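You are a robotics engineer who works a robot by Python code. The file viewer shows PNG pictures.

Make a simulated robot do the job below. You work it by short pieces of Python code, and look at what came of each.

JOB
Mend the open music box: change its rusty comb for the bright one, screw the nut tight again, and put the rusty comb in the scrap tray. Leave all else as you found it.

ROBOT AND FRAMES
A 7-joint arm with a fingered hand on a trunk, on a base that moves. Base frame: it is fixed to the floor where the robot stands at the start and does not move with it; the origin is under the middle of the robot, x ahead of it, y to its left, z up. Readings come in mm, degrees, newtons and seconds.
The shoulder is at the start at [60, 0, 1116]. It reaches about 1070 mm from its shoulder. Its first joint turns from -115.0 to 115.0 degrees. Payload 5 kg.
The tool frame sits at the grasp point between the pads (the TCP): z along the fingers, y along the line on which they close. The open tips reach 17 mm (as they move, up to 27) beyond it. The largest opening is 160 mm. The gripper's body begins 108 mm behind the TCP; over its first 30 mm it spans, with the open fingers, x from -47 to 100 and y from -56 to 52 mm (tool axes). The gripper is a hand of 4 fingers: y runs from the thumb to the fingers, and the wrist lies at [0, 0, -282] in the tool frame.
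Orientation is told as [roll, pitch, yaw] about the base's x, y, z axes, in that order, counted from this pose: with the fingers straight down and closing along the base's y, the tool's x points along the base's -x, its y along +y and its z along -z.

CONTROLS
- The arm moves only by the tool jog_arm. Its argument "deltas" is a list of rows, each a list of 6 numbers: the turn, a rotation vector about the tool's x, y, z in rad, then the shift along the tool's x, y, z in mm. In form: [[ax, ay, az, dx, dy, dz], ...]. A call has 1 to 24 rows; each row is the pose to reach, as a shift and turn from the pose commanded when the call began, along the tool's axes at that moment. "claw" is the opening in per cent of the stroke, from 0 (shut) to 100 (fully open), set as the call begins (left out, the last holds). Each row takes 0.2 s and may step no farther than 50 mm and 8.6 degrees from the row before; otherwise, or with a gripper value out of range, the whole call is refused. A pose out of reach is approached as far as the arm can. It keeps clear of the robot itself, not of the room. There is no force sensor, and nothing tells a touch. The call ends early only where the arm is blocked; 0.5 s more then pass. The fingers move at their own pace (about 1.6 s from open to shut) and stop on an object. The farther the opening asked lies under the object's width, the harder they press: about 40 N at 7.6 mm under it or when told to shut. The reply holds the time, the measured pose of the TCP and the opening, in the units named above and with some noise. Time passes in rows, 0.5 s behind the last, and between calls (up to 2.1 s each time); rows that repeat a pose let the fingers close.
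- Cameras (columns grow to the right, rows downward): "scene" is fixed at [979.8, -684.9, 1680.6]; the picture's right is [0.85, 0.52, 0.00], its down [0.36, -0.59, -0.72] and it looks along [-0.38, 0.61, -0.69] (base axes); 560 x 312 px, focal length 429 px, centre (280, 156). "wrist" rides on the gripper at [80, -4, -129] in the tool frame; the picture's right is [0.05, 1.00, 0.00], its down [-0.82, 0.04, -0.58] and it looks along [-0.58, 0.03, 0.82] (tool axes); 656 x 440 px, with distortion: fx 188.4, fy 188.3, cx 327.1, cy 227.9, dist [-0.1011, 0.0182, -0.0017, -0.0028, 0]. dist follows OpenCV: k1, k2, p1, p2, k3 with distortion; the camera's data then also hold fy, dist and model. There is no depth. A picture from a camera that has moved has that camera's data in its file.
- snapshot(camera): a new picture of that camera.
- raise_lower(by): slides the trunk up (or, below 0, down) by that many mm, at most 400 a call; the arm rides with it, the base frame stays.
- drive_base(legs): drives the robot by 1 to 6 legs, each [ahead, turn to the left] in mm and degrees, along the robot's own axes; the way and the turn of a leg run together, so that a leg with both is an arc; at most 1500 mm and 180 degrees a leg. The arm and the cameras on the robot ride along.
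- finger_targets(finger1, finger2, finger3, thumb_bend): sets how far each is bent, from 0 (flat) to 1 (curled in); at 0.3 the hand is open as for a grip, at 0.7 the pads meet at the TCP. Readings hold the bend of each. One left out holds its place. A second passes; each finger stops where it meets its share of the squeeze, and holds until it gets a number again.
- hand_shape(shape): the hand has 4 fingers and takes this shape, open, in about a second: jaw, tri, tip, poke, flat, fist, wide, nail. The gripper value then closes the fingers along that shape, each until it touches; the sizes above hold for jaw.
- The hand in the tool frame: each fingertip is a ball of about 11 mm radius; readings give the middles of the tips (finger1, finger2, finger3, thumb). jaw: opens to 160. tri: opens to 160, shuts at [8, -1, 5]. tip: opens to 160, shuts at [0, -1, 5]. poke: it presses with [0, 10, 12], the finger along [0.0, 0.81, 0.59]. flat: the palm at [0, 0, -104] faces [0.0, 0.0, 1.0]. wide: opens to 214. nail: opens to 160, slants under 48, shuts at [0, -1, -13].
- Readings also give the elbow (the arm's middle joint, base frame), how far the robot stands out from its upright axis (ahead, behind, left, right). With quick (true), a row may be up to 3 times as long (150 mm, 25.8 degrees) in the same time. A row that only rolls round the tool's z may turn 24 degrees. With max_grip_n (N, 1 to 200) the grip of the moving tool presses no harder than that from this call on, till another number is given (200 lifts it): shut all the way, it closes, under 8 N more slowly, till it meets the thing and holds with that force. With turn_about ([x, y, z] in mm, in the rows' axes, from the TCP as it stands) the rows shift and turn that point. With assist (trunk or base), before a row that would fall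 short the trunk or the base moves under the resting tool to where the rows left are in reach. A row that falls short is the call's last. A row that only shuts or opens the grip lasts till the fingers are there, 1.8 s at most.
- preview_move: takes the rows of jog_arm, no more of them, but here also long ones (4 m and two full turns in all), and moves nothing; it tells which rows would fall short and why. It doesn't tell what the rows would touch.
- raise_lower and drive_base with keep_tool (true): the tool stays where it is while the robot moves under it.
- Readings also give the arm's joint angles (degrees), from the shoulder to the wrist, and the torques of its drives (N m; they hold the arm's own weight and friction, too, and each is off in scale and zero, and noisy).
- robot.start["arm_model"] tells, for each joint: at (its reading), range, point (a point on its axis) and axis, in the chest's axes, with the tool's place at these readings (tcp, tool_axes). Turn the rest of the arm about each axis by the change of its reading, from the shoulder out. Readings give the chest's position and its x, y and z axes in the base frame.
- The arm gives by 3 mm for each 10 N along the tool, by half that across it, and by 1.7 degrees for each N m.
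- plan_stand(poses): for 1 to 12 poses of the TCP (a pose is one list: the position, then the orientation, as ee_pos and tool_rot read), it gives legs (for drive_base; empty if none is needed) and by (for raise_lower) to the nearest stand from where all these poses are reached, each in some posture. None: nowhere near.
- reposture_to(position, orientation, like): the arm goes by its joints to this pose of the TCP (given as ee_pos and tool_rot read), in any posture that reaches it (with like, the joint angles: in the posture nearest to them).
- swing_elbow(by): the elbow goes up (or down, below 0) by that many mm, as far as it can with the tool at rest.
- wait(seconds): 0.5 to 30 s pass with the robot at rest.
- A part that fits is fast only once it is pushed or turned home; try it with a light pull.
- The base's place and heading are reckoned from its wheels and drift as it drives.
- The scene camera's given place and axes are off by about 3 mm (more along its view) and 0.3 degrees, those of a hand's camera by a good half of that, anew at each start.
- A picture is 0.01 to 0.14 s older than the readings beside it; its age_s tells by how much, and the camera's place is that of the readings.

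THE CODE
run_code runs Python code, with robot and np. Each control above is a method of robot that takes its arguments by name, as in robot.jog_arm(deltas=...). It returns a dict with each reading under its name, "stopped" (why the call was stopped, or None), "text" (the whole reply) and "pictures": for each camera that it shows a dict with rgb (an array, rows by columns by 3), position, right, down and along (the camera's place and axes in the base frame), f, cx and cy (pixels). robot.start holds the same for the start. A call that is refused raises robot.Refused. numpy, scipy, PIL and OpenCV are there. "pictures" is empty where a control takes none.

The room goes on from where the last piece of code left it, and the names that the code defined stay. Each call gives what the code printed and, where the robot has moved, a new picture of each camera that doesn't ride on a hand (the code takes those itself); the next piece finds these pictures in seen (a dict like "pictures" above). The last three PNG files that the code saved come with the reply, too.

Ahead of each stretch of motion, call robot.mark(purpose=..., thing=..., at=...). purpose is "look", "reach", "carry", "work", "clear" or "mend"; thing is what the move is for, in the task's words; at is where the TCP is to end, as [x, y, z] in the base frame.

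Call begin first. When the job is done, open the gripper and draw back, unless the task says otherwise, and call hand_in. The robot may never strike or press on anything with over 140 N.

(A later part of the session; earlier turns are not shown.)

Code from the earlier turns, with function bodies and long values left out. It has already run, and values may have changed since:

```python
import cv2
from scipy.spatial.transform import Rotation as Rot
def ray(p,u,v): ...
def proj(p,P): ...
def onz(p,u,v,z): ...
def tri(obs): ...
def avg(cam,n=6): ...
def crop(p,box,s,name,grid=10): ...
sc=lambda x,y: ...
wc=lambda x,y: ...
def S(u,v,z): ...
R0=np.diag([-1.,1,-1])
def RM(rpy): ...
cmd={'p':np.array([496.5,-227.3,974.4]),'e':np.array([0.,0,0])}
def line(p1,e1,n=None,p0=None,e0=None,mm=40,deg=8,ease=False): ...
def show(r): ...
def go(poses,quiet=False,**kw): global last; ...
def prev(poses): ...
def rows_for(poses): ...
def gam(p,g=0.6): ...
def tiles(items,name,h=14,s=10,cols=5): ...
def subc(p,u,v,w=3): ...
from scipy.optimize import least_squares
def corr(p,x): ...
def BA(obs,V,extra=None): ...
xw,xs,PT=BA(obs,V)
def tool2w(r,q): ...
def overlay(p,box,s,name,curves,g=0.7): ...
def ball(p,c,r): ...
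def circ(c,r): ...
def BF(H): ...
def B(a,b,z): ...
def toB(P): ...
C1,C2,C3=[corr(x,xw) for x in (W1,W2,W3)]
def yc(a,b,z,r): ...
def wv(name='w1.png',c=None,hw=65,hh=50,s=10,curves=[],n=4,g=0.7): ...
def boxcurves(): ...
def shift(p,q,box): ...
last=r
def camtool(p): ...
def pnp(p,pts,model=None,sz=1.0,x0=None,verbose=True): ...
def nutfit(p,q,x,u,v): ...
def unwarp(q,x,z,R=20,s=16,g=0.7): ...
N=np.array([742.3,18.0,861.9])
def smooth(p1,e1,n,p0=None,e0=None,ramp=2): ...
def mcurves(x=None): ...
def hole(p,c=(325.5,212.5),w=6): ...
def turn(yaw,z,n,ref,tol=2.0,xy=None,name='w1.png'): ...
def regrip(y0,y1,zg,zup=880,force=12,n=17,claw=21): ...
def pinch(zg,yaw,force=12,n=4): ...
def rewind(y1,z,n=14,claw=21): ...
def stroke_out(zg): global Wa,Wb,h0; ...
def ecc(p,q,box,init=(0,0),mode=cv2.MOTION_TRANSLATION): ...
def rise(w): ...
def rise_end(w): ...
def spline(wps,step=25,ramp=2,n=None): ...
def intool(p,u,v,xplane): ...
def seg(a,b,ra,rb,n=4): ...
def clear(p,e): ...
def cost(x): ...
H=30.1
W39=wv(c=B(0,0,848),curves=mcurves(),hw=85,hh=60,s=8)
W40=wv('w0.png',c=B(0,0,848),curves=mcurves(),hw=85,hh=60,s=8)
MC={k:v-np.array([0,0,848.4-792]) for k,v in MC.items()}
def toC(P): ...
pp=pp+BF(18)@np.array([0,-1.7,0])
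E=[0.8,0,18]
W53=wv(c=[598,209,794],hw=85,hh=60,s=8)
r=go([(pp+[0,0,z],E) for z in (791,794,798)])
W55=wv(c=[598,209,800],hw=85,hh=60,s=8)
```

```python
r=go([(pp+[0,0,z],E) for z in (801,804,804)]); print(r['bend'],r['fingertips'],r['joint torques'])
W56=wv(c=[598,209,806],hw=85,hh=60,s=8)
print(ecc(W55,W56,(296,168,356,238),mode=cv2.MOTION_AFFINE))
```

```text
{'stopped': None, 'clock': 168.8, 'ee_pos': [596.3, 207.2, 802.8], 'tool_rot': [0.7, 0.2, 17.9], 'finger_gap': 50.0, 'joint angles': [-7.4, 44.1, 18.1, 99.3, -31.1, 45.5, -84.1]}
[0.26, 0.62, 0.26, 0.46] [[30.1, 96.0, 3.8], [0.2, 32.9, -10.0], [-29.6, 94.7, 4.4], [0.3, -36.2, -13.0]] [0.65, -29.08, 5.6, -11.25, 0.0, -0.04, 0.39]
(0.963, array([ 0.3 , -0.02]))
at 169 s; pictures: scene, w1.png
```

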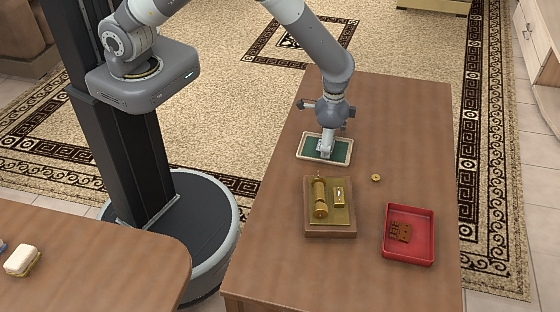

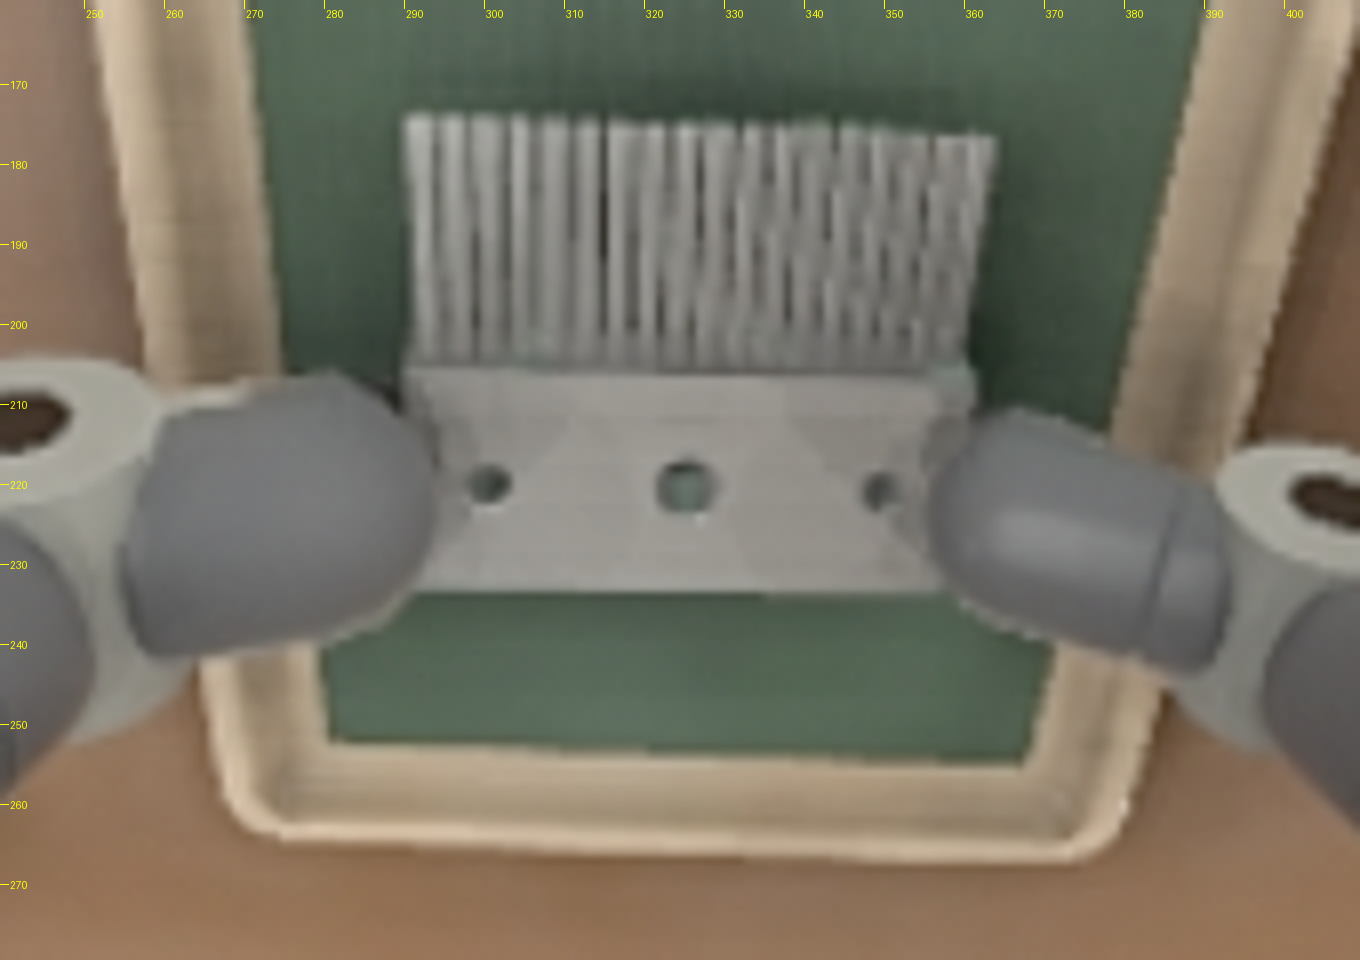

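```python
crop(gam(W56,0.9),(282,166,372,242),15,'w1.png',5); crop(gam(W53,0.9),(282,163,372,239),15,'w0.png',5)
```

```text
at 169 s; pictures: w1.png, w0.png
```

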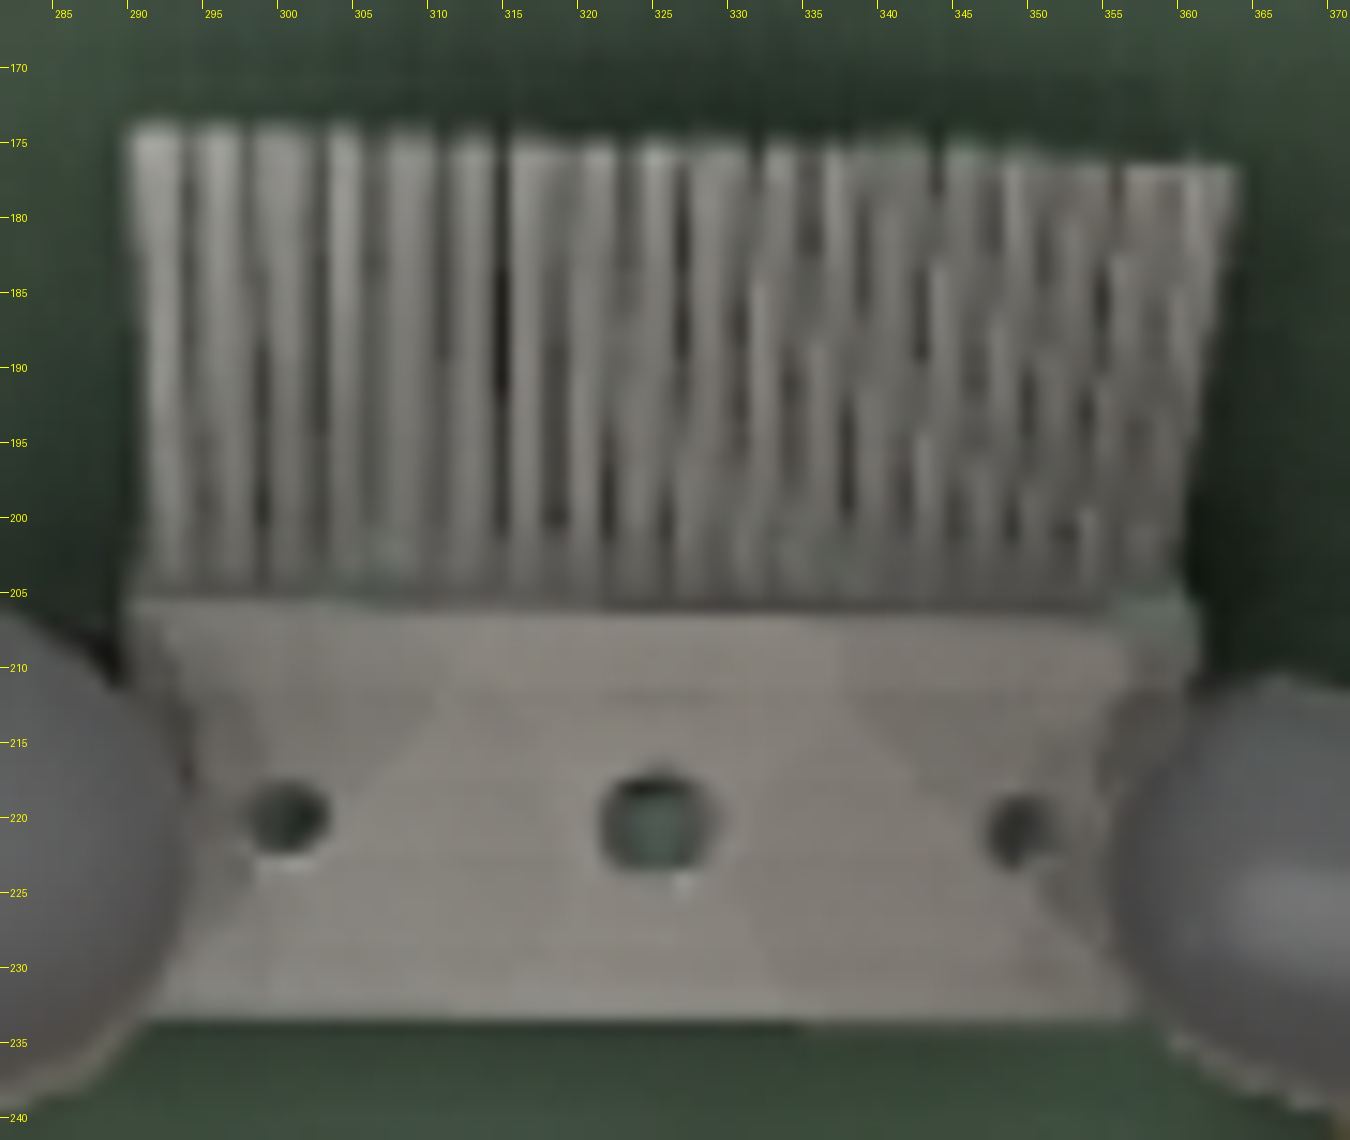

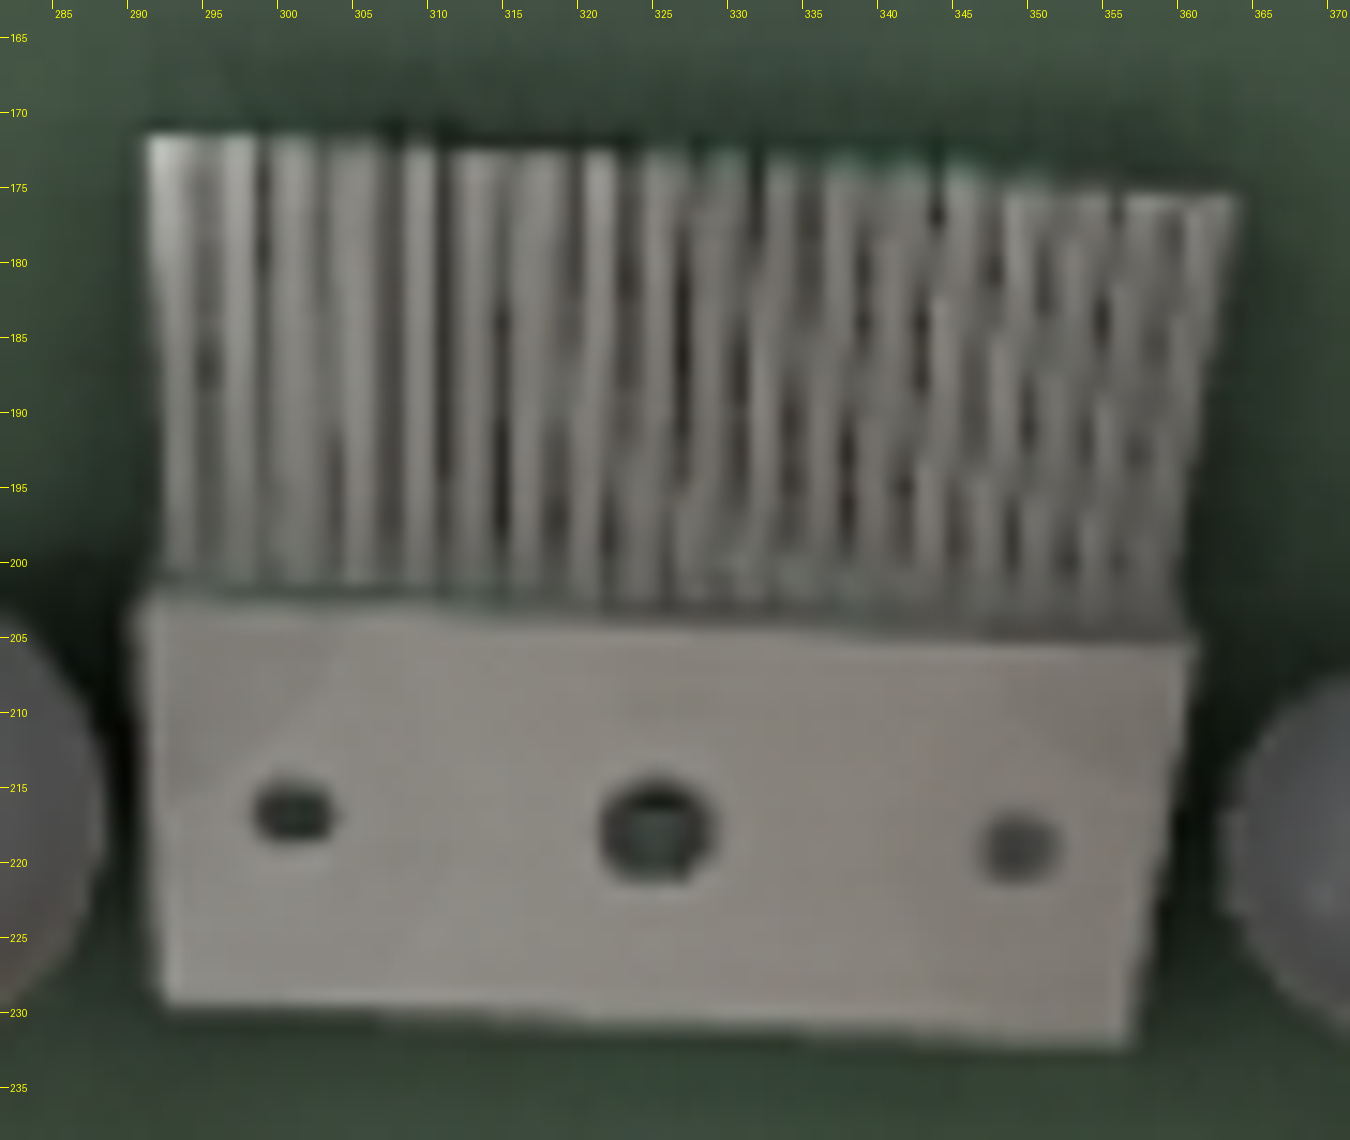

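```python
ref53=dict(tL=(291.2,171.2),tR=(364.3,175.4),c3=(290.1,202.3),c4=(361.2,205.6),c2=(292.2,229.6),c1=(357,232.4),h=(325.2,217.9),hB=(301,216.8),hA=(349.4,219.1))
K={k:MC[k]-[0,0,792] for k in ('c1','c2','c3','c4','h','hA','hB')}
q,x=pnp(W53,{k:v for k,v in ref53.items() if k in K},model={k:v+[0,0,794] for k,v in K.items()},sz=10,x0=[598,209,0,18])
for k,uv in ref53.items():
    K[k]=BF(x[3]).T@(onz(q,*uv,794+x[2]-(1.5 if k[0]=='t' else 0))-[x[0],x[1],794+x[2]]); print(k,K[k])
def pose6(p,pts,edge=None,x0=None):
    q=corr(p,xw)
    def T(x,P): return x[:3]+np.atleast_2d(P)@Rot.from_euler('xyz',x[3:],degrees=True).as_matrix().T
    def f(x):
        r=[(proj(q,T(x,K[k]))[0]-uv)/0.25 for k,uv in pts.items()]
        if edge:
            a,b=proj(q,T(x,[K['c2'],K['c1']]))
            r.append(np.array([(a[1]+(b[1]-a[1])*(u-a[0])/(b[0]-a[0])-v)/0.2 for u,v in edge]))
        return np.concatenate(r)
    x0=np.r_[np.array(p['r']['ee_pos']),0,0,p['r']['tool_rot'][2]] if x0 is None else x0
    s=least_squares(f,x0); print('pose',s.x,'sd',np.sqrt(np.diag(np.linalg.inv(s.jac.T@s.jac))),'res',np.round(s.fun*0.25,1)); return s.x
x56=pose6(W56,dict(tL=(290.1,173.6),tR=(364.2,176.4),c3=(289.7,205.4),c4=(361.7,207),h=(325.2,220.4),hB=(300.7,220),hA=(349.6,220.9)),edge=[(295,233.5),(355,233.6)])
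print(W56['r']['ee_pos'],W56['r']['tool_rot'],camtool(W56)[0])
```

```text
pnp [600.21 209.18   0.43  17.94] [ 0.1  0.1  0.2  0.  -0.2 -0.1 -0.2 -0.3  0.1  0.1 -0.1  0.2  0.1 -0. ]
tL [-37.07 -25.9   -1.5 ]
tR [-36.74  26.44  -1.5 ]
c3 [-12.96 -27.78   0.  ]
c4 [-12.9   27.53   0.  ]
c2 [ 13.03 -27.55   0.  ]
c1 [13.23 27.95  0.  ]
h [-0.1  -0.09  0.  ]
hB [ -0.17 -19.71   0.  ]
hA [ 0.05 19.74  0.  ]
pose [598.58 208.87 804.69  -2.62  -0.48  18.31] sd [0.18 0.11 0.31 0.62 0.48 0.29] res [ 0.2  0.2  0.1 -0.  -0.3  0.1 -0.2 -0.2  0.1 -0.1 -0.  -0.   0.1 -0.2 -0.2  0.3]
[596.3, 207.2, 802.8] [0.7, 0.2, 17.9] [  80.5    -3.89 -128.48]
at 169 s; pictures: none, as the robot has not moved
```

```python
Rh=RM(W56['r']['tool_rot']); Rc=Rot.from_euler('xyz',x56[3:],degrees=True).as_matrix()
Trel=(Rh.T@(x56[:3]-np.array(W56['r']['ee_pos'])),Rh.T@Rc); print(Trel[0])
def hand_for(pc,Hc):
    R=BF(Hc)@Trel[1].T
    return np.array(pc)-R@Trel[0],Rot.from_matrix(R@R0.T).as_euler('xyz',degrees=True)
ph,eh=hand_for(B(0,0,876),H); print(ph,eh)
robot.mark(purpose='carry',thing='bright comb',at=list(hand_for(B(0,0,848.4),H)[0]))
P=spline([([600,205,830],[1,0,18.5]),([630,180,872],[2,0.2,21]),([685,105,890],[3,0.4,26]),([714,35,888],eh),(ph,eh)],step=18,ramp=3)
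print(len(P)); r=go(P); print(r['bend'],r['fingertips'])
W57=avg('wrist',6); W57['r']=r
overlay(corr(W57,xw),(215,85,445,260),6,'w1.png',mcurves())
overlay(corr(W39,xw),(215,85,445,260),6,'w0.png',mcurves())
```

```text
[-2.68  0.91 -1.89]
[721.75  12.16 874.09] [ 3.32  0.7  29.72]
19
{'stopped': None, 'clock': 173.1, 'ee_pos': [721.0, 12.2, 873.9], 'tool_rot': [3.2, 0.9, 29.4], 'finger_gap': 50.0, 'joint angles': [13.1, 49.3, 21.3, 76.6, -34.9, 69.0, -128.4]}
[0.26, 0.62, 0.26, 0.46] [[30.0, 94.2, 4.8], [0.2, 32.9, -10.0], [-29.6, 94.7, 4.4], [0.3, -36.2, -13.0]]
at 173 s; pictures: scene, w1.png, w0.png
```

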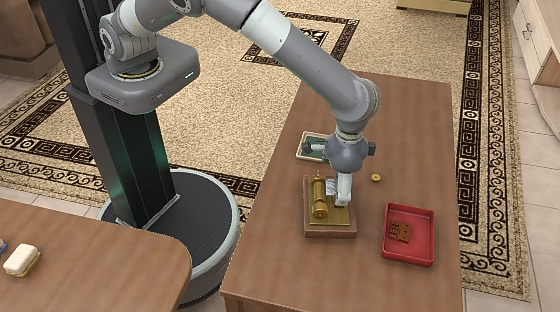

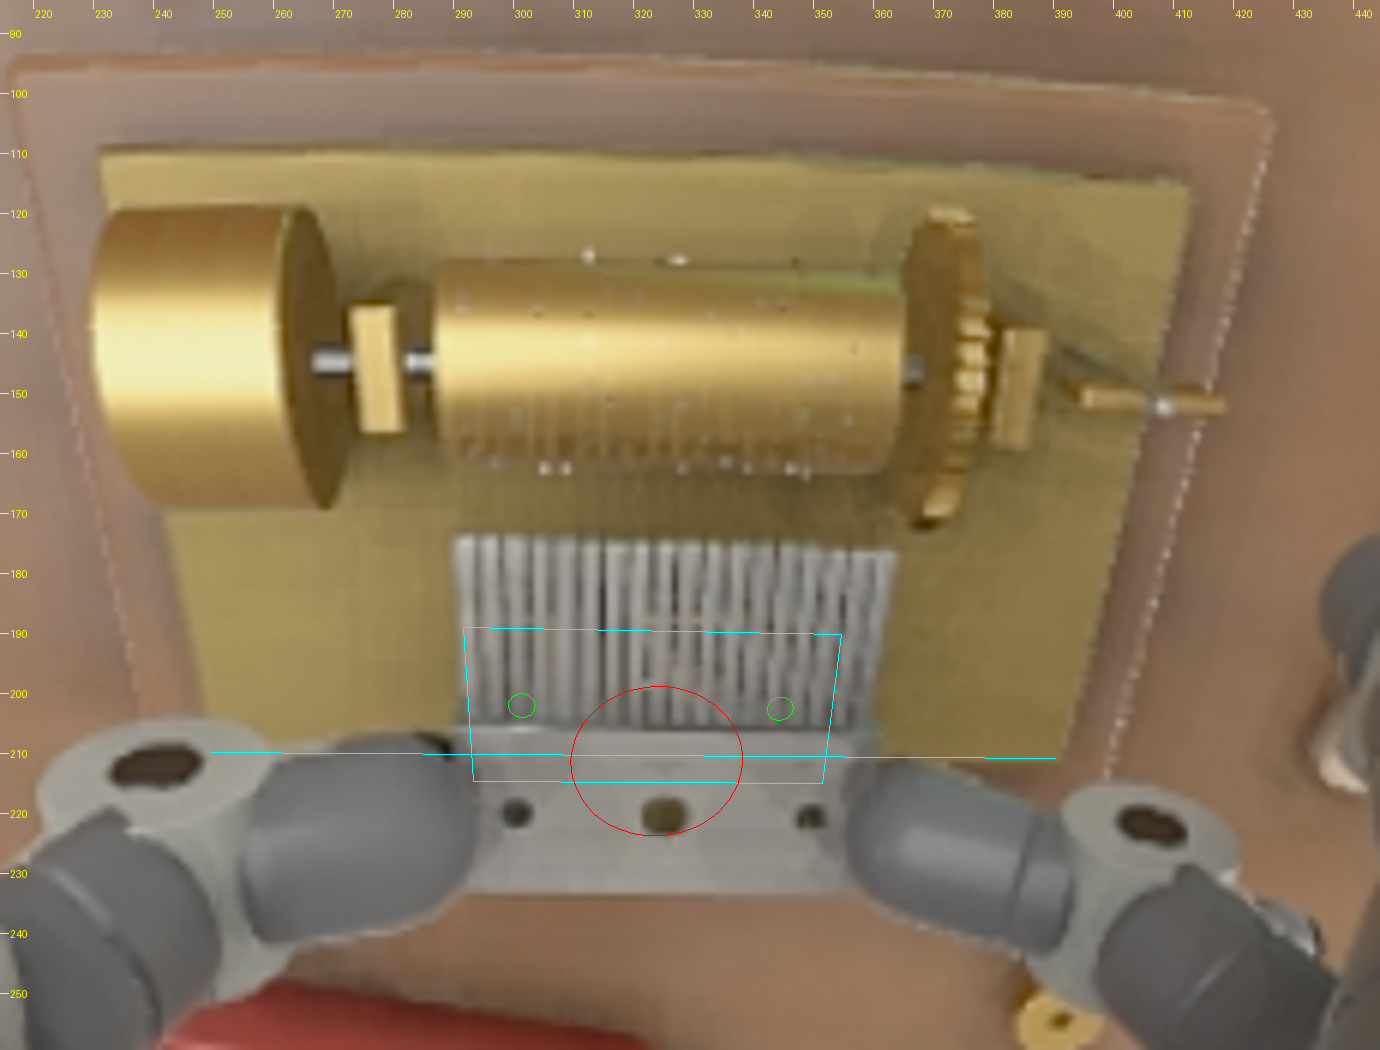

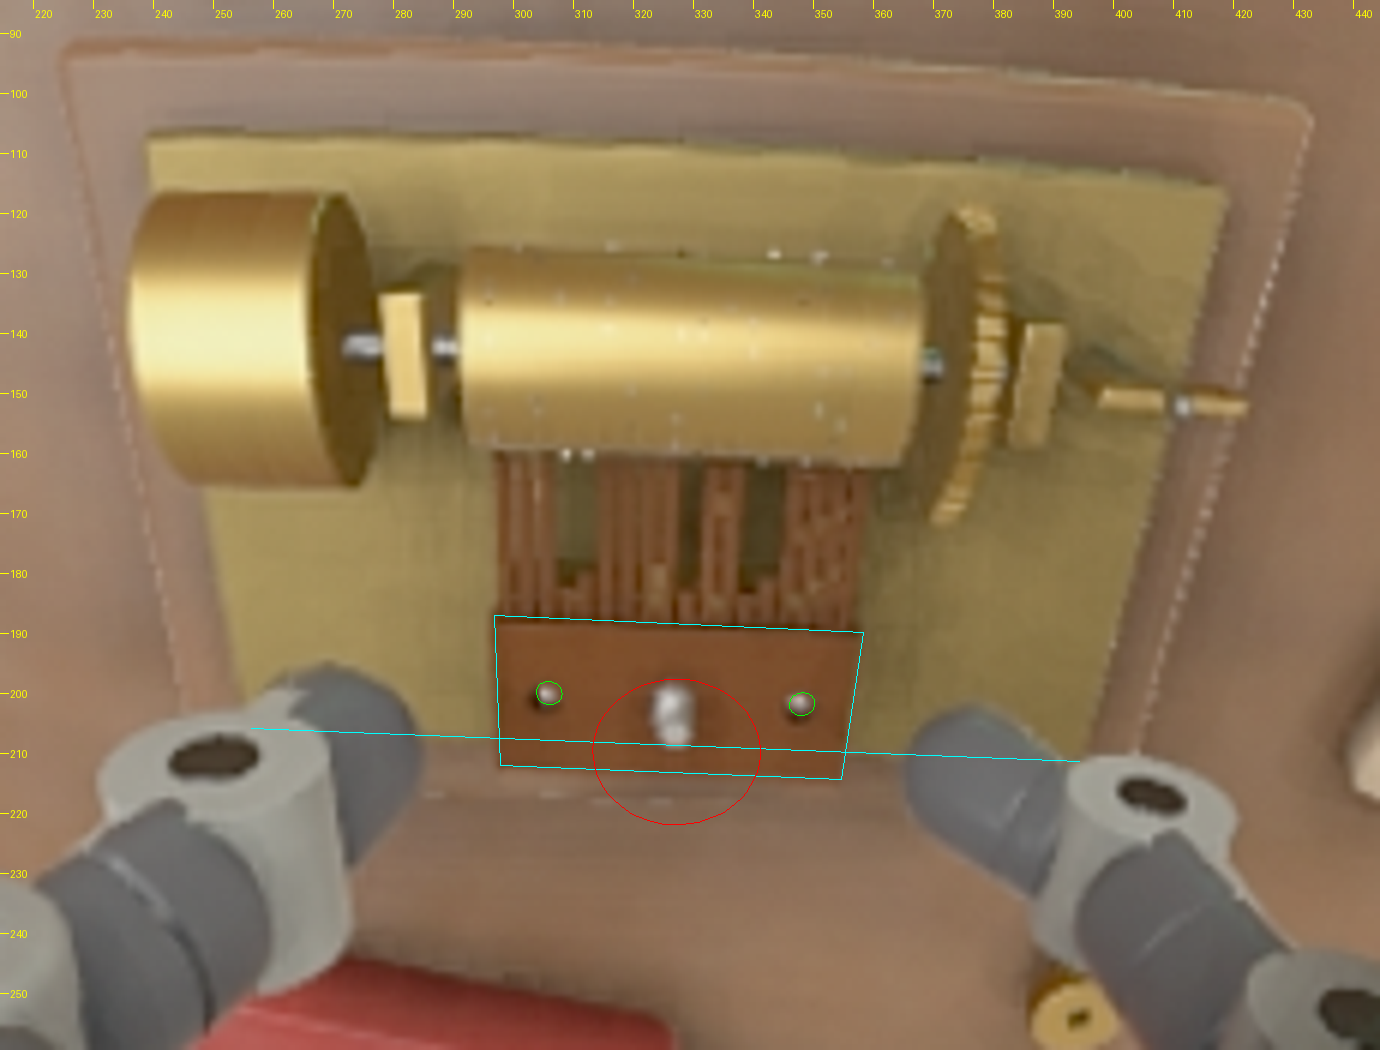

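```python
from scipy.ndimage import map_coordinates, gaussian_filter
crop(gam(W39),(292,183,362,218),18,'w0.png',5)
q39,x39=pnp(W39,dict(c3=(296.5,187.8),c4=(358.0,190.4),c2=(297.6,212.6),c1=(354.6,214.8),pB=(305.4,200.6),pA=(347.7,202.2)),x0=[723,14,0,30])
def boxcam(q,x):
    c=dict(q); R=BF(x[3]).T; c['position']=R@(q['position']-x[:3])
    for k in ('right','down','along'): c[k]=R@q[k]
    return c
B39=boxcam(q39,x39); B1=boxcam(C1,np.array([723.3,9.2,0,17.3])); B3=boxcam(C3,np.array([723.3,9.2,0,17.3]))
print('bearR',tri([(B39,387.3,148.6),(B1,286.7,164.3)]),'bearL',tri([(B39,281.8,143.8),(B3,376,141.5)]),'gov',tri([(B39,411.7,152),(B1,284,146)]))
print('pl3',tri([(B39,238.7,107.3),(B3,389,77)]),onz(B39,238.7,107.3,820.8),onz(B39,419,115.7,820.8))
```

```text
pnp [724.24  14.05   0.3   30.36] [-0.1 -0.   0.  -0.   0.   0.  -0.2 -0.1  0.2  0.   0.1  0.1]
bearR (array([-50.9,  45.4, 851.8]), [0.5, 0.5]) bearL (array([-50.6, -37. , 851.3]), [0.1, 0.1]) gov (array([-51. ,  63.4, 857.7]), [0.4, 0.4])
pl3 (array([-74.2, -79. , 820.1]), [0.1, 0.1]) [-74.33 -78.79 820.8 ] [-75.59  78.73 820.8 ]
at 173 s; pictures: w0.png
```

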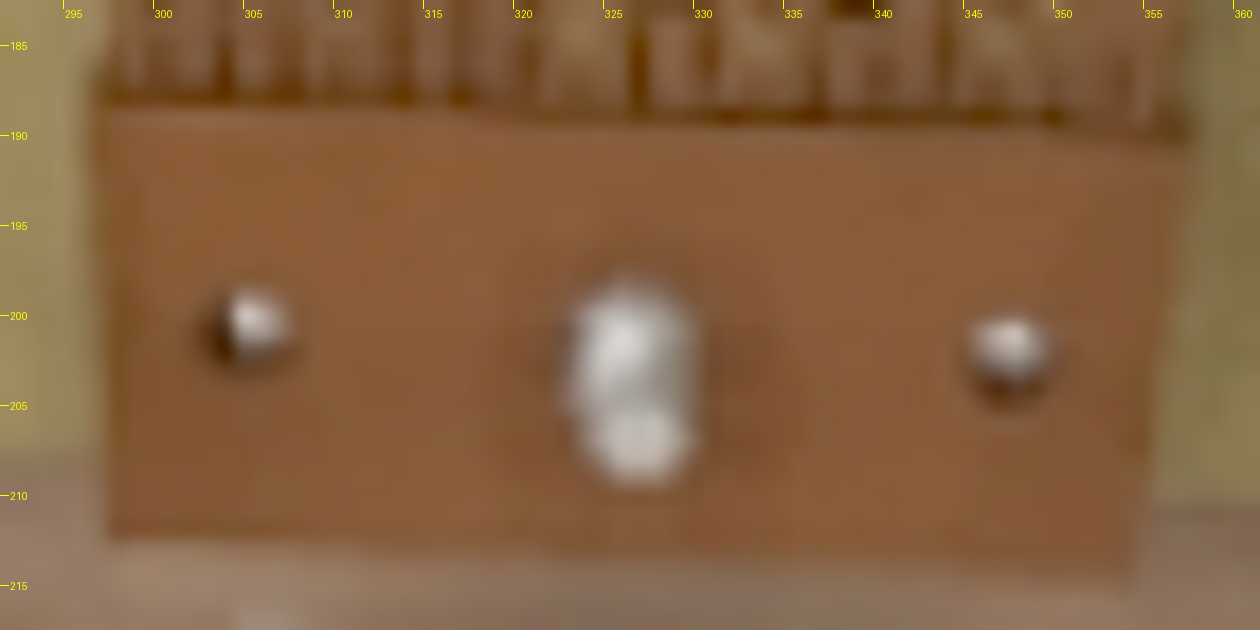

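```python
LM=[((-74.3,-78.8,820.8),5,5),((-75.6,78.7,820.8),5,5),((-50.7,-37,851.5),10,5),((-50.7,45.4,851.5),10,5),((-51,64,856.5),4,8),((-75,0,820.8),4,10)]
def feat(p): 
    a=p['rgb'].astype(float); return gaussian_filter((a[...,0]+a[...,1])/2-0.6*a[...,2],0.7)
def track(p,x0=None,ref=(B39,W39),lms=LM):
    q=corr(p,xw); F0=feat(ref[1]); F=feat(p); G=[];T=[]
    for X,ha,hb in lms:
        a,b=np.meshgrid(np.arange(-ha,ha+.1,0.7),np.arange(-hb,hb+.1,0.7)); g=np.array(X)+np.stack([a.ravel(),b.ravel(),0*a.ravel()],1)
        uv=proj(ref[0],g); t=map_coordinates(F0,[uv[:,1],uv[:,0]],order=3); G.append(g); T.append((t-t.mean())/t.std())
    def res(x):
        out=[]
        for g,t in zip(G,T):
            uv=proj(q,x[:3]+g@BF(x[3]).T); s=map_coordinates(F,[uv[:,1],uv[:,0]],order=1); out.append(((s-s.mean())/s.std()-t)/np.sqrt(len(t)))
        return out
    best=None
    for da in (-1.5,0,1.5):
        for db in (-1.5,0,1.5):
            s=least_squares(lambda x:np.concatenate(res(x)),np.array([N[0]+da,N[1]+db,0,30.3]),diff_step=None,x_scale=[1,1,1,0.5],jac='3-point')
            if best is None or s.cost<best.cost: best=s
    print('track',best.x,[round(float(np.sum(r**2)),2) for r in res(best.x)]); return best.x
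# checks on pictures with the rusty comb on the stud
x40=track(W40); pnp(W40,dict(c3=(288.7,200.7),c4=(358.3,203.3),c2=(291,227),c1=(354.4,229.3),pB=(299.4,214),pA=(346.8,215.6)),x0=[723,14,0,30])
xb=track(W57)
print(ecc(W56,W57,(296,208,356,238)),ecc(W56,W57,(296,168,356,200)))
pts=dict(tL=(290.1,173.6),tR=(364.2,176.4),c3=(289.7,205.4),c4=(361.7,207),h=(325.2,220.4),hB=(300.7,220),hA=(349.6,220.9))
x57=pose6(W57,pts,edge=[(295,233.5),(355,233.6)])
print('comb in box frame',BF(xb[3]).T@(x57[:3]-xb[:3]),'dyaw',x57[5]-xb[3])
```

```text
track [724.31  15.19   1.01  30.43] [0.01, 0.01, 0.01, 0.06, 0.2, 0.02]
pnp [724.81  15.11   0.41  30.53] [ 0.1 -0.2 -0.  -0.2 -0.   0.1 -0.1 -0.1  0.1  0.2 -0.   0.3]
track [724.57  15.89   0.22  30.44] [0.0, 0.04, 0.01, 0.11, 0.13, 0.02]
(0.888, array([0.05, 0.41])) (0.961, array([ 0.09, -0.31]))
pose [725.07  15.89 875.42   0.    -0.01  29.79] sd [0.15 0.14 0.31 0.62 0.48 0.29] res [ 0.2  0.2  0.1 -0.  -0.3  0.1 -0.2 -0.2  0.1 -0.1 -0.  -0.   0.1 -0.2 -0.2  0.3]
comb in box frame [  0.43  -0.26 875.2 ] dyaw -0.6453642015007439
at 173 s; pictures: none, as the robot has not moved
```

```python
crop(gam(W57,0.9),(282,166,372,242),15,'w1.png',5)
def edge_v(p,u0,u1,v0,v1):
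    a=p['rgb'][v0:v1,u0:u1].astype(float); c=a[...,2].mean(1); g=np.abs(np.diff(c)); g=np.clip(g-0.25*g.max(),0,None)
    return v0+0.5+(g*np.arange(len(g))).sum()/g.sum()
for w in (W55,W56,W57): print([round(edge_v(w,*b),2) for b in [(292,304,169,180),(350,362,171,182),(296,310,229,239),(340,354,229,239)]])
```

```text
[np.float64(173.91), np.float64(176.36), np.float64(232.88), np.float64(234.27)]
[np.float64(173.99), np.float64(176.27), np.float64(233.44), np.float64(233.61)]
[np.float64(173.96), np.float64(176.19), np.float64(233.34), np.float64(233.6)]
at 173 s; pictures: w1.png
```

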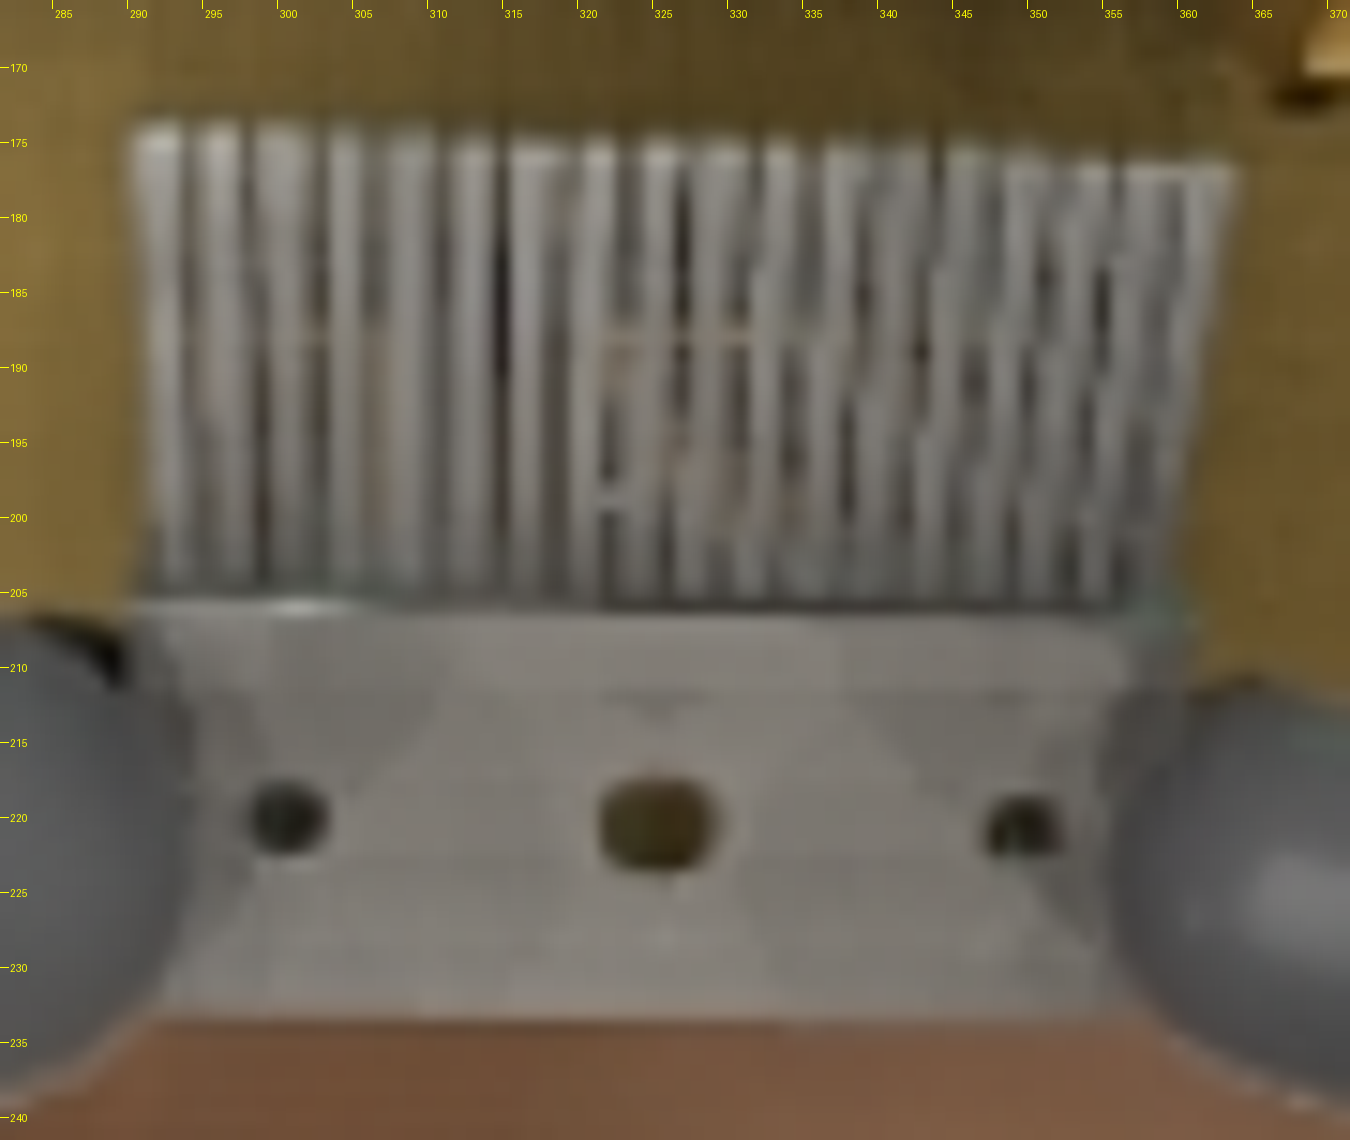

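```python
print('stud tip',nutfit(W39,q39,x39,326.8,206.7))
def combstate(name='w1.png'):
    w=avg('wrist',6); w['r']=last; xb=track(w); xc=pose6(w,pts,edge=[(295,233.5),(355,233.6)])
    d=BF(xb[3]).T@(xc[:3]-xb[:3]); dy=xc[5]-xb[3]
    ed=[round(edge_v(w,*b),2) for b in [(292,304,169,180),(350,362,171,182),(296,310,229,239),(340,354,229,239)]]
    print('comb in box',d,'dyaw',round(dy,2),'tilt',xc[3:5],'edges',ed)
    crop(gam(w,0.8),(262,150,392,246),10,name); return w,d,dy
pc=cmd['p']+BF(H)@np.array([-0.3,0.25,-4]); ec=cmd['e']+[0,0,0.65]
r=go([(cmd['p']+(pc-cmd['p'])*0.6,ec),(pc,ec)]); print(r['joint torques'])
W58,d,dy=combstate()
```

```text
stud tip (np.float64(857.8089007057742), np.float64(0.030211153902978374))
{'stopped': None, 'clock': 173.9, 'ee_pos': [721.6, 12.3, 869.4], 'tool_rot': [3.3, 0.9, 30.3], 'finger_gap': 50.0, 'joint angles': [13.1, 49.8, 21.4, 76.4, -35.1, 68.8, -129.0]}
[1.06, -32.99, 6.05, -12.74, 0.15, 0.02, 0.47]
track [724.25  14.97   0.79  30.37] [0.0, 0.02, 0.01, 0.24, 0.22, 0.03]
pose [724.96  15.05 871.25   0.06   0.12  30.57] sd [0.15 0.14 0.31 0.62 0.48 0.29] res [ 0.2  0.2  0.1 -0.  -0.3  0.1 -0.2 -0.2  0.1 -0.1 -0.  -0.   0.1 -0.2 -0.2  0.3]
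comb in box [  0.65  -0.29 870.47] dyaw 0.2 tilt [0.06 0.12] edges [np.float64(173.97), np.float64(176.19), np.float64(233.34), np.float64(233.61)]
at 174 s; pictures: scene, w1.png
```

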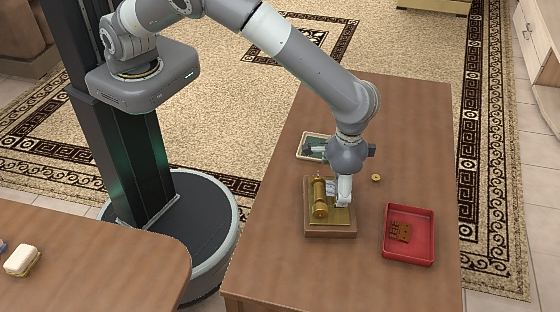

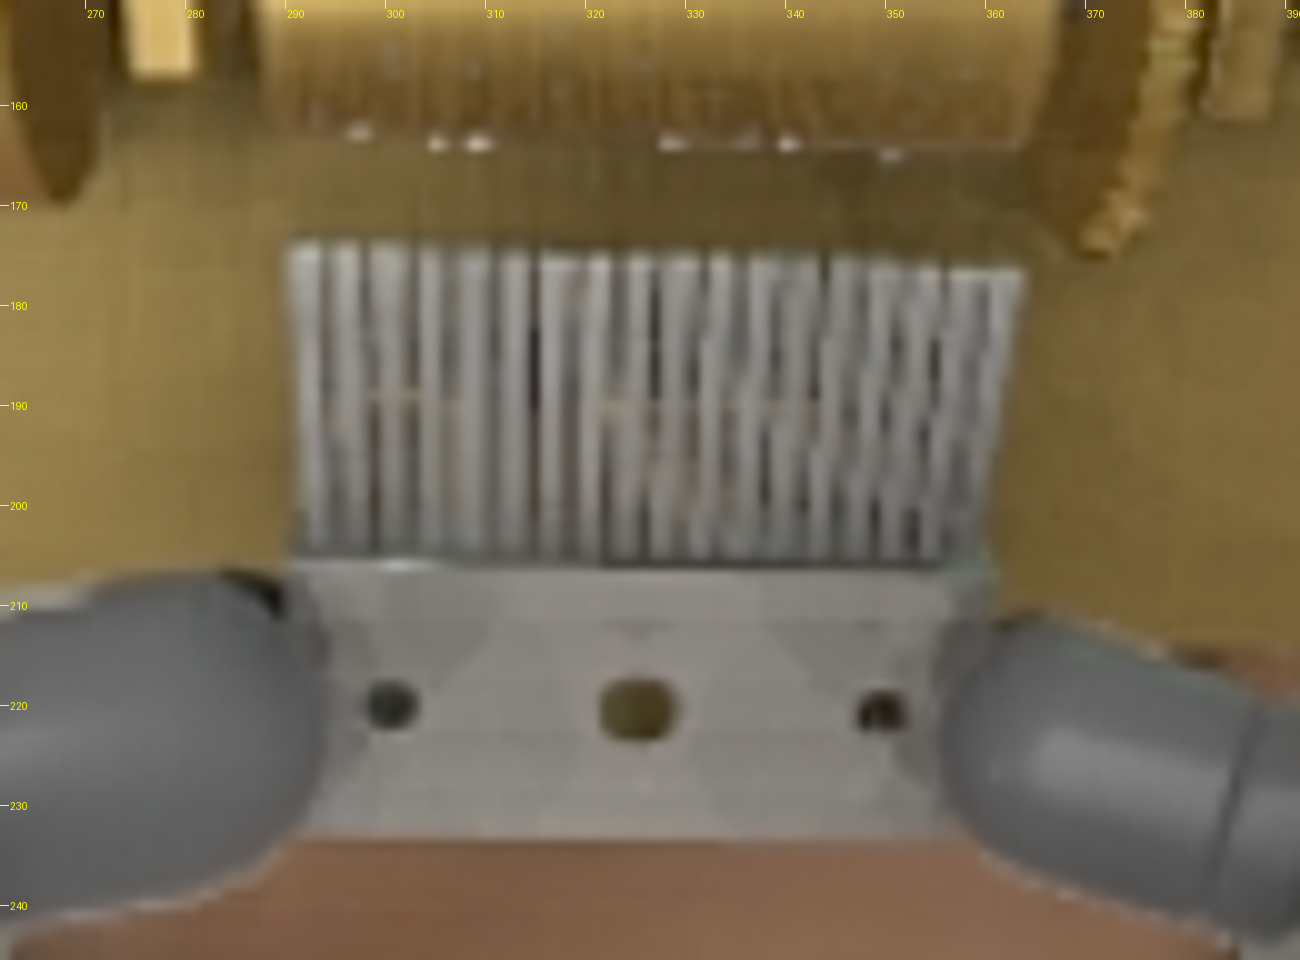

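```python
pc=cmd['p']+BF(H)@np.array([-0.5,0.3,0]); ec=cmd['e']
r=go([(pc+[0,0,-z],ec) for z in (1.5,3.5,5.5,7.5,10)]); print(r['joint torques'],r['fingertips'])
W59,d,dy=combstate()
```

```text
{'stopped': None, 'clock': 175.2, 'ee_pos': [719.5, 12.0, 858.9], 'tool_rot': [3.3, 0.9, 30.3], 'finger_gap': 50.0, 'joint angles': [13.2, 50.3, 21.3, 77.1, -34.9, 67.5, -128.5]}
[1.47, -32.78, 6.17, -12.44, 0.1, 0.13, 0.45] [[30.0, 94.2, 4.8], [0.2, 32.9, -10.0], [-29.6, 94.7, 4.4], [0.3, -36.2, -13.0]]
track [723.32  13.74   0.44  30.32] [0.0, 0.02, 0.01, 0.42, 0.35, 0.0]
pose [722.36  13.38 861.73   0.04   0.2   30.57] sd [0.15 0.14 0.31 0.62 0.48 0.29] res [ 0.2  0.2  0.1 -0.  -0.3  0.1 -0.2 -0.2  0.1 -0.1 -0.  -0.   0.1 -0.2 -0.2  0.3]
comb in box [ -1.01   0.18 861.29] dyaw 0.25 tilt [0.04 0.2 ] edges [np.float64(173.97), np.float64(176.16), np.float64(233.35), np.float64(233.65)]
at 175 s; pictures: scene, w1.png
```

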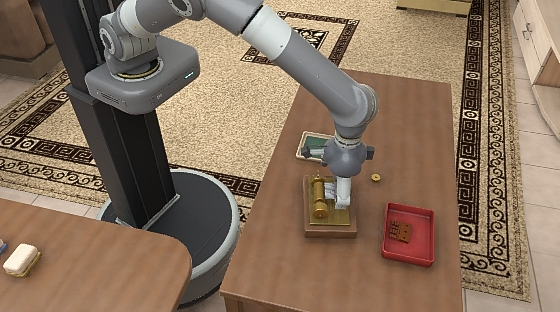

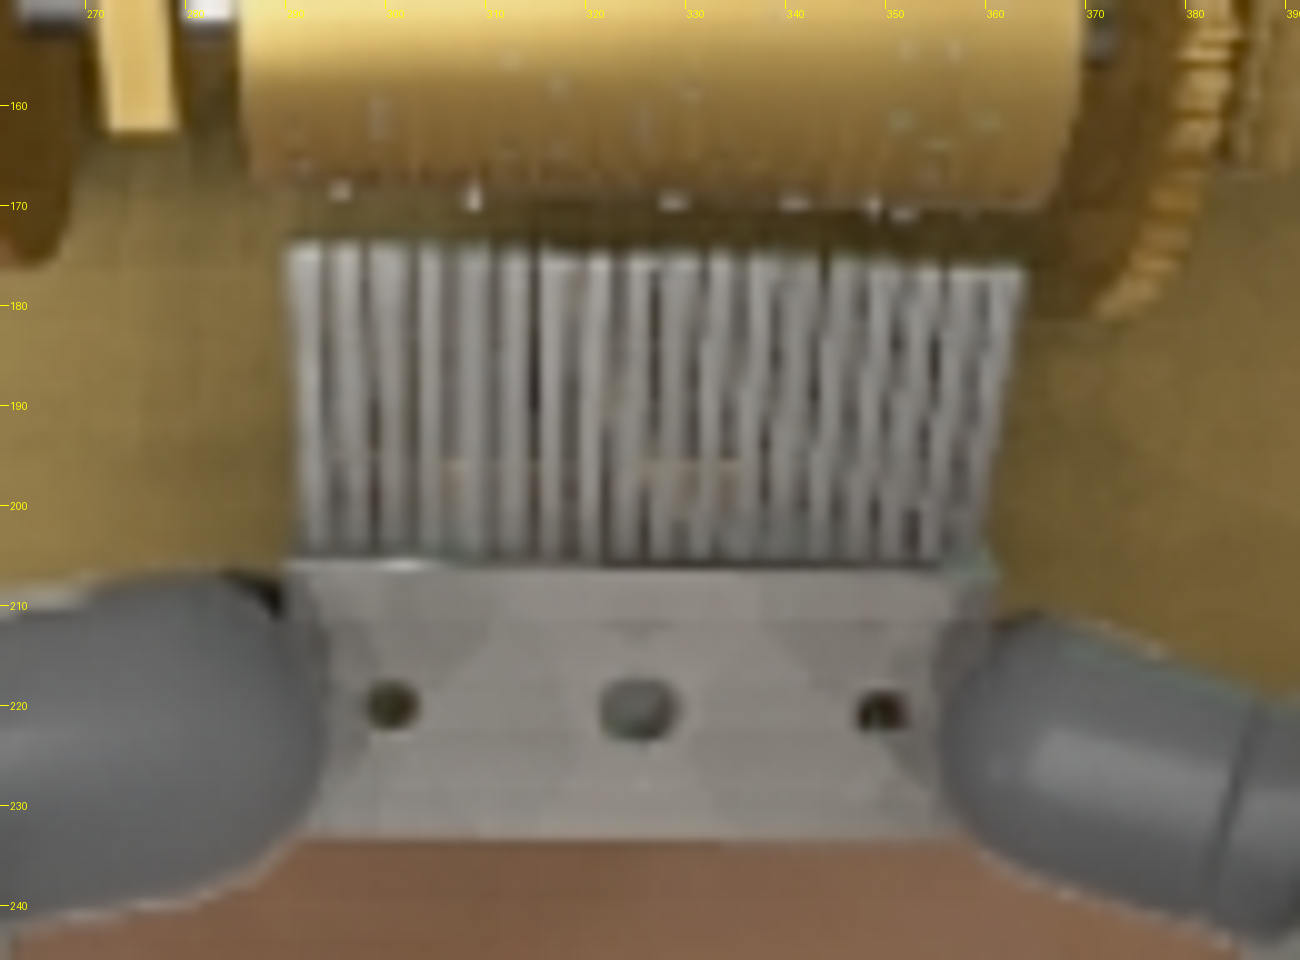

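```python
pc=cmd['p']+BF(H)@np.array([0.8,0,0]); ec=cmd['e']+[0,0,-0.1]
r=go([(pc+[0,0,-z],ec) for z in (1.5,3.5,5.5,7.5,9.5,11.5,13)]); print(r['joint torques'],r['fingertips'])
W60,d,dy=combstate()
```

```text
{'stopped': None, 'clock': 176.7, 'ee_pos': [720.6, 11.0, 847.9], 'tool_rot': [3.1, 0.8, 30.2], 'finger_gap': 49.8, 'joint angles': [13.0, 51.4, 21.1, 77.0, -35.0, 66.2, -127.8]}
[0.03, -29.0, 6.09, -11.41, 0.31, -0.15, 0.49] [[30.0, 94.2, 4.8], [0.2, 32.9, -10.0], [-29.6, 94.7, 4.4], [0.3, -36.2, -13.0]]
track [724.    14.05   0.46  30.4 ] [0.01, 0.04, 0.01, 0.8, 0.5, 0.01]
pose [723.84  13.36 850.07  -0.12   0.08  30.59] sd [0.15 0.14 0.31 0.62 0.48 0.29] res [ 0.2  0.2  0.1 -0.  -0.3  0.1 -0.2 -0.2  0.1 -0.1 -0.  -0.   0.1 -0.2 -0.2  0.3]
comb in box [ -0.49  -0.52 849.61] dyaw 0.19 tilt [-0.12  0.08] edges [np.float64(173.75), np.float64(176.5), np.float64(233.65), np.float64(233.5)]
at 177 s; pictures: scene, w1.png
```

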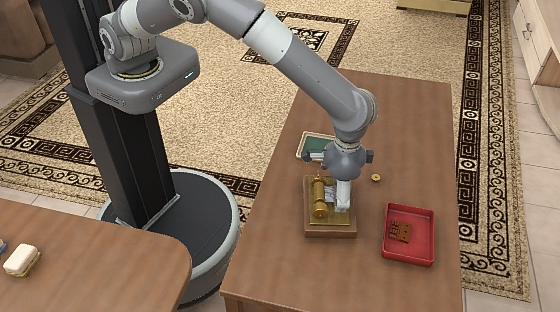

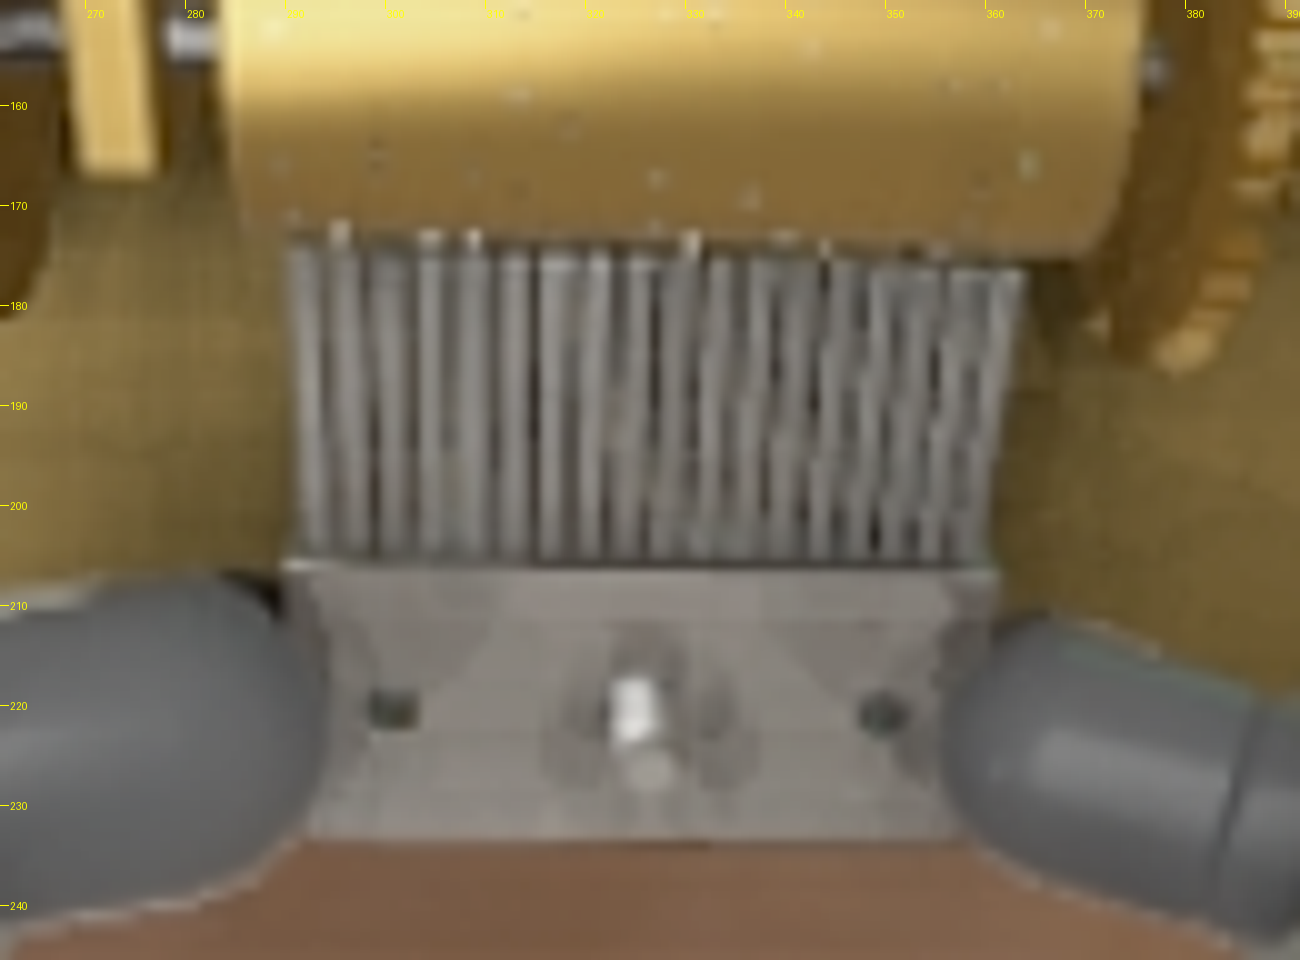

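```python
robot.mark(purpose='clear',thing='bright comb',at=[cmd['p'][0],cmd['p'][1],878])
pc=cmd['p'].copy(); ec=cmd['e'].copy()
r=go([(pc+[0,0,1.2],ec)]*3+[(pc+[0,0,2.5],ec),(pc+[0,0,8],ec),(pc+[0,0,20],[2,0.4,30]),(pc+[0,0,32],[0,0,30])],claw=43); print(r['joint torques'],r['fingertips'])
W61=wv(c=B(0,0,848),curves=mcurves(),hw=65,hh=48,s=10)
```

```text
{'stopped': None, 'clock': 178.6, 'ee_pos': [720.8, 13.3, 878.5], 'tool_rot': [0.1, -0.2, 30.0], 'finger_gap': 69.0, 'joint angles': [12.0, 47.0, 20.6, 79.8, -35.6, 65.2, -125.1]}
[0.62, -31.36, 5.8, -13.02, -0.05, 0.07, 0.41] [[30.2, 123.8, -15.0], [0.7, 44.2, 5.3], [-30.3, 120.2, -11.1], [-0.6, -46.7, 1.8]]
at 179 s; pictures: scene, w1.png
```

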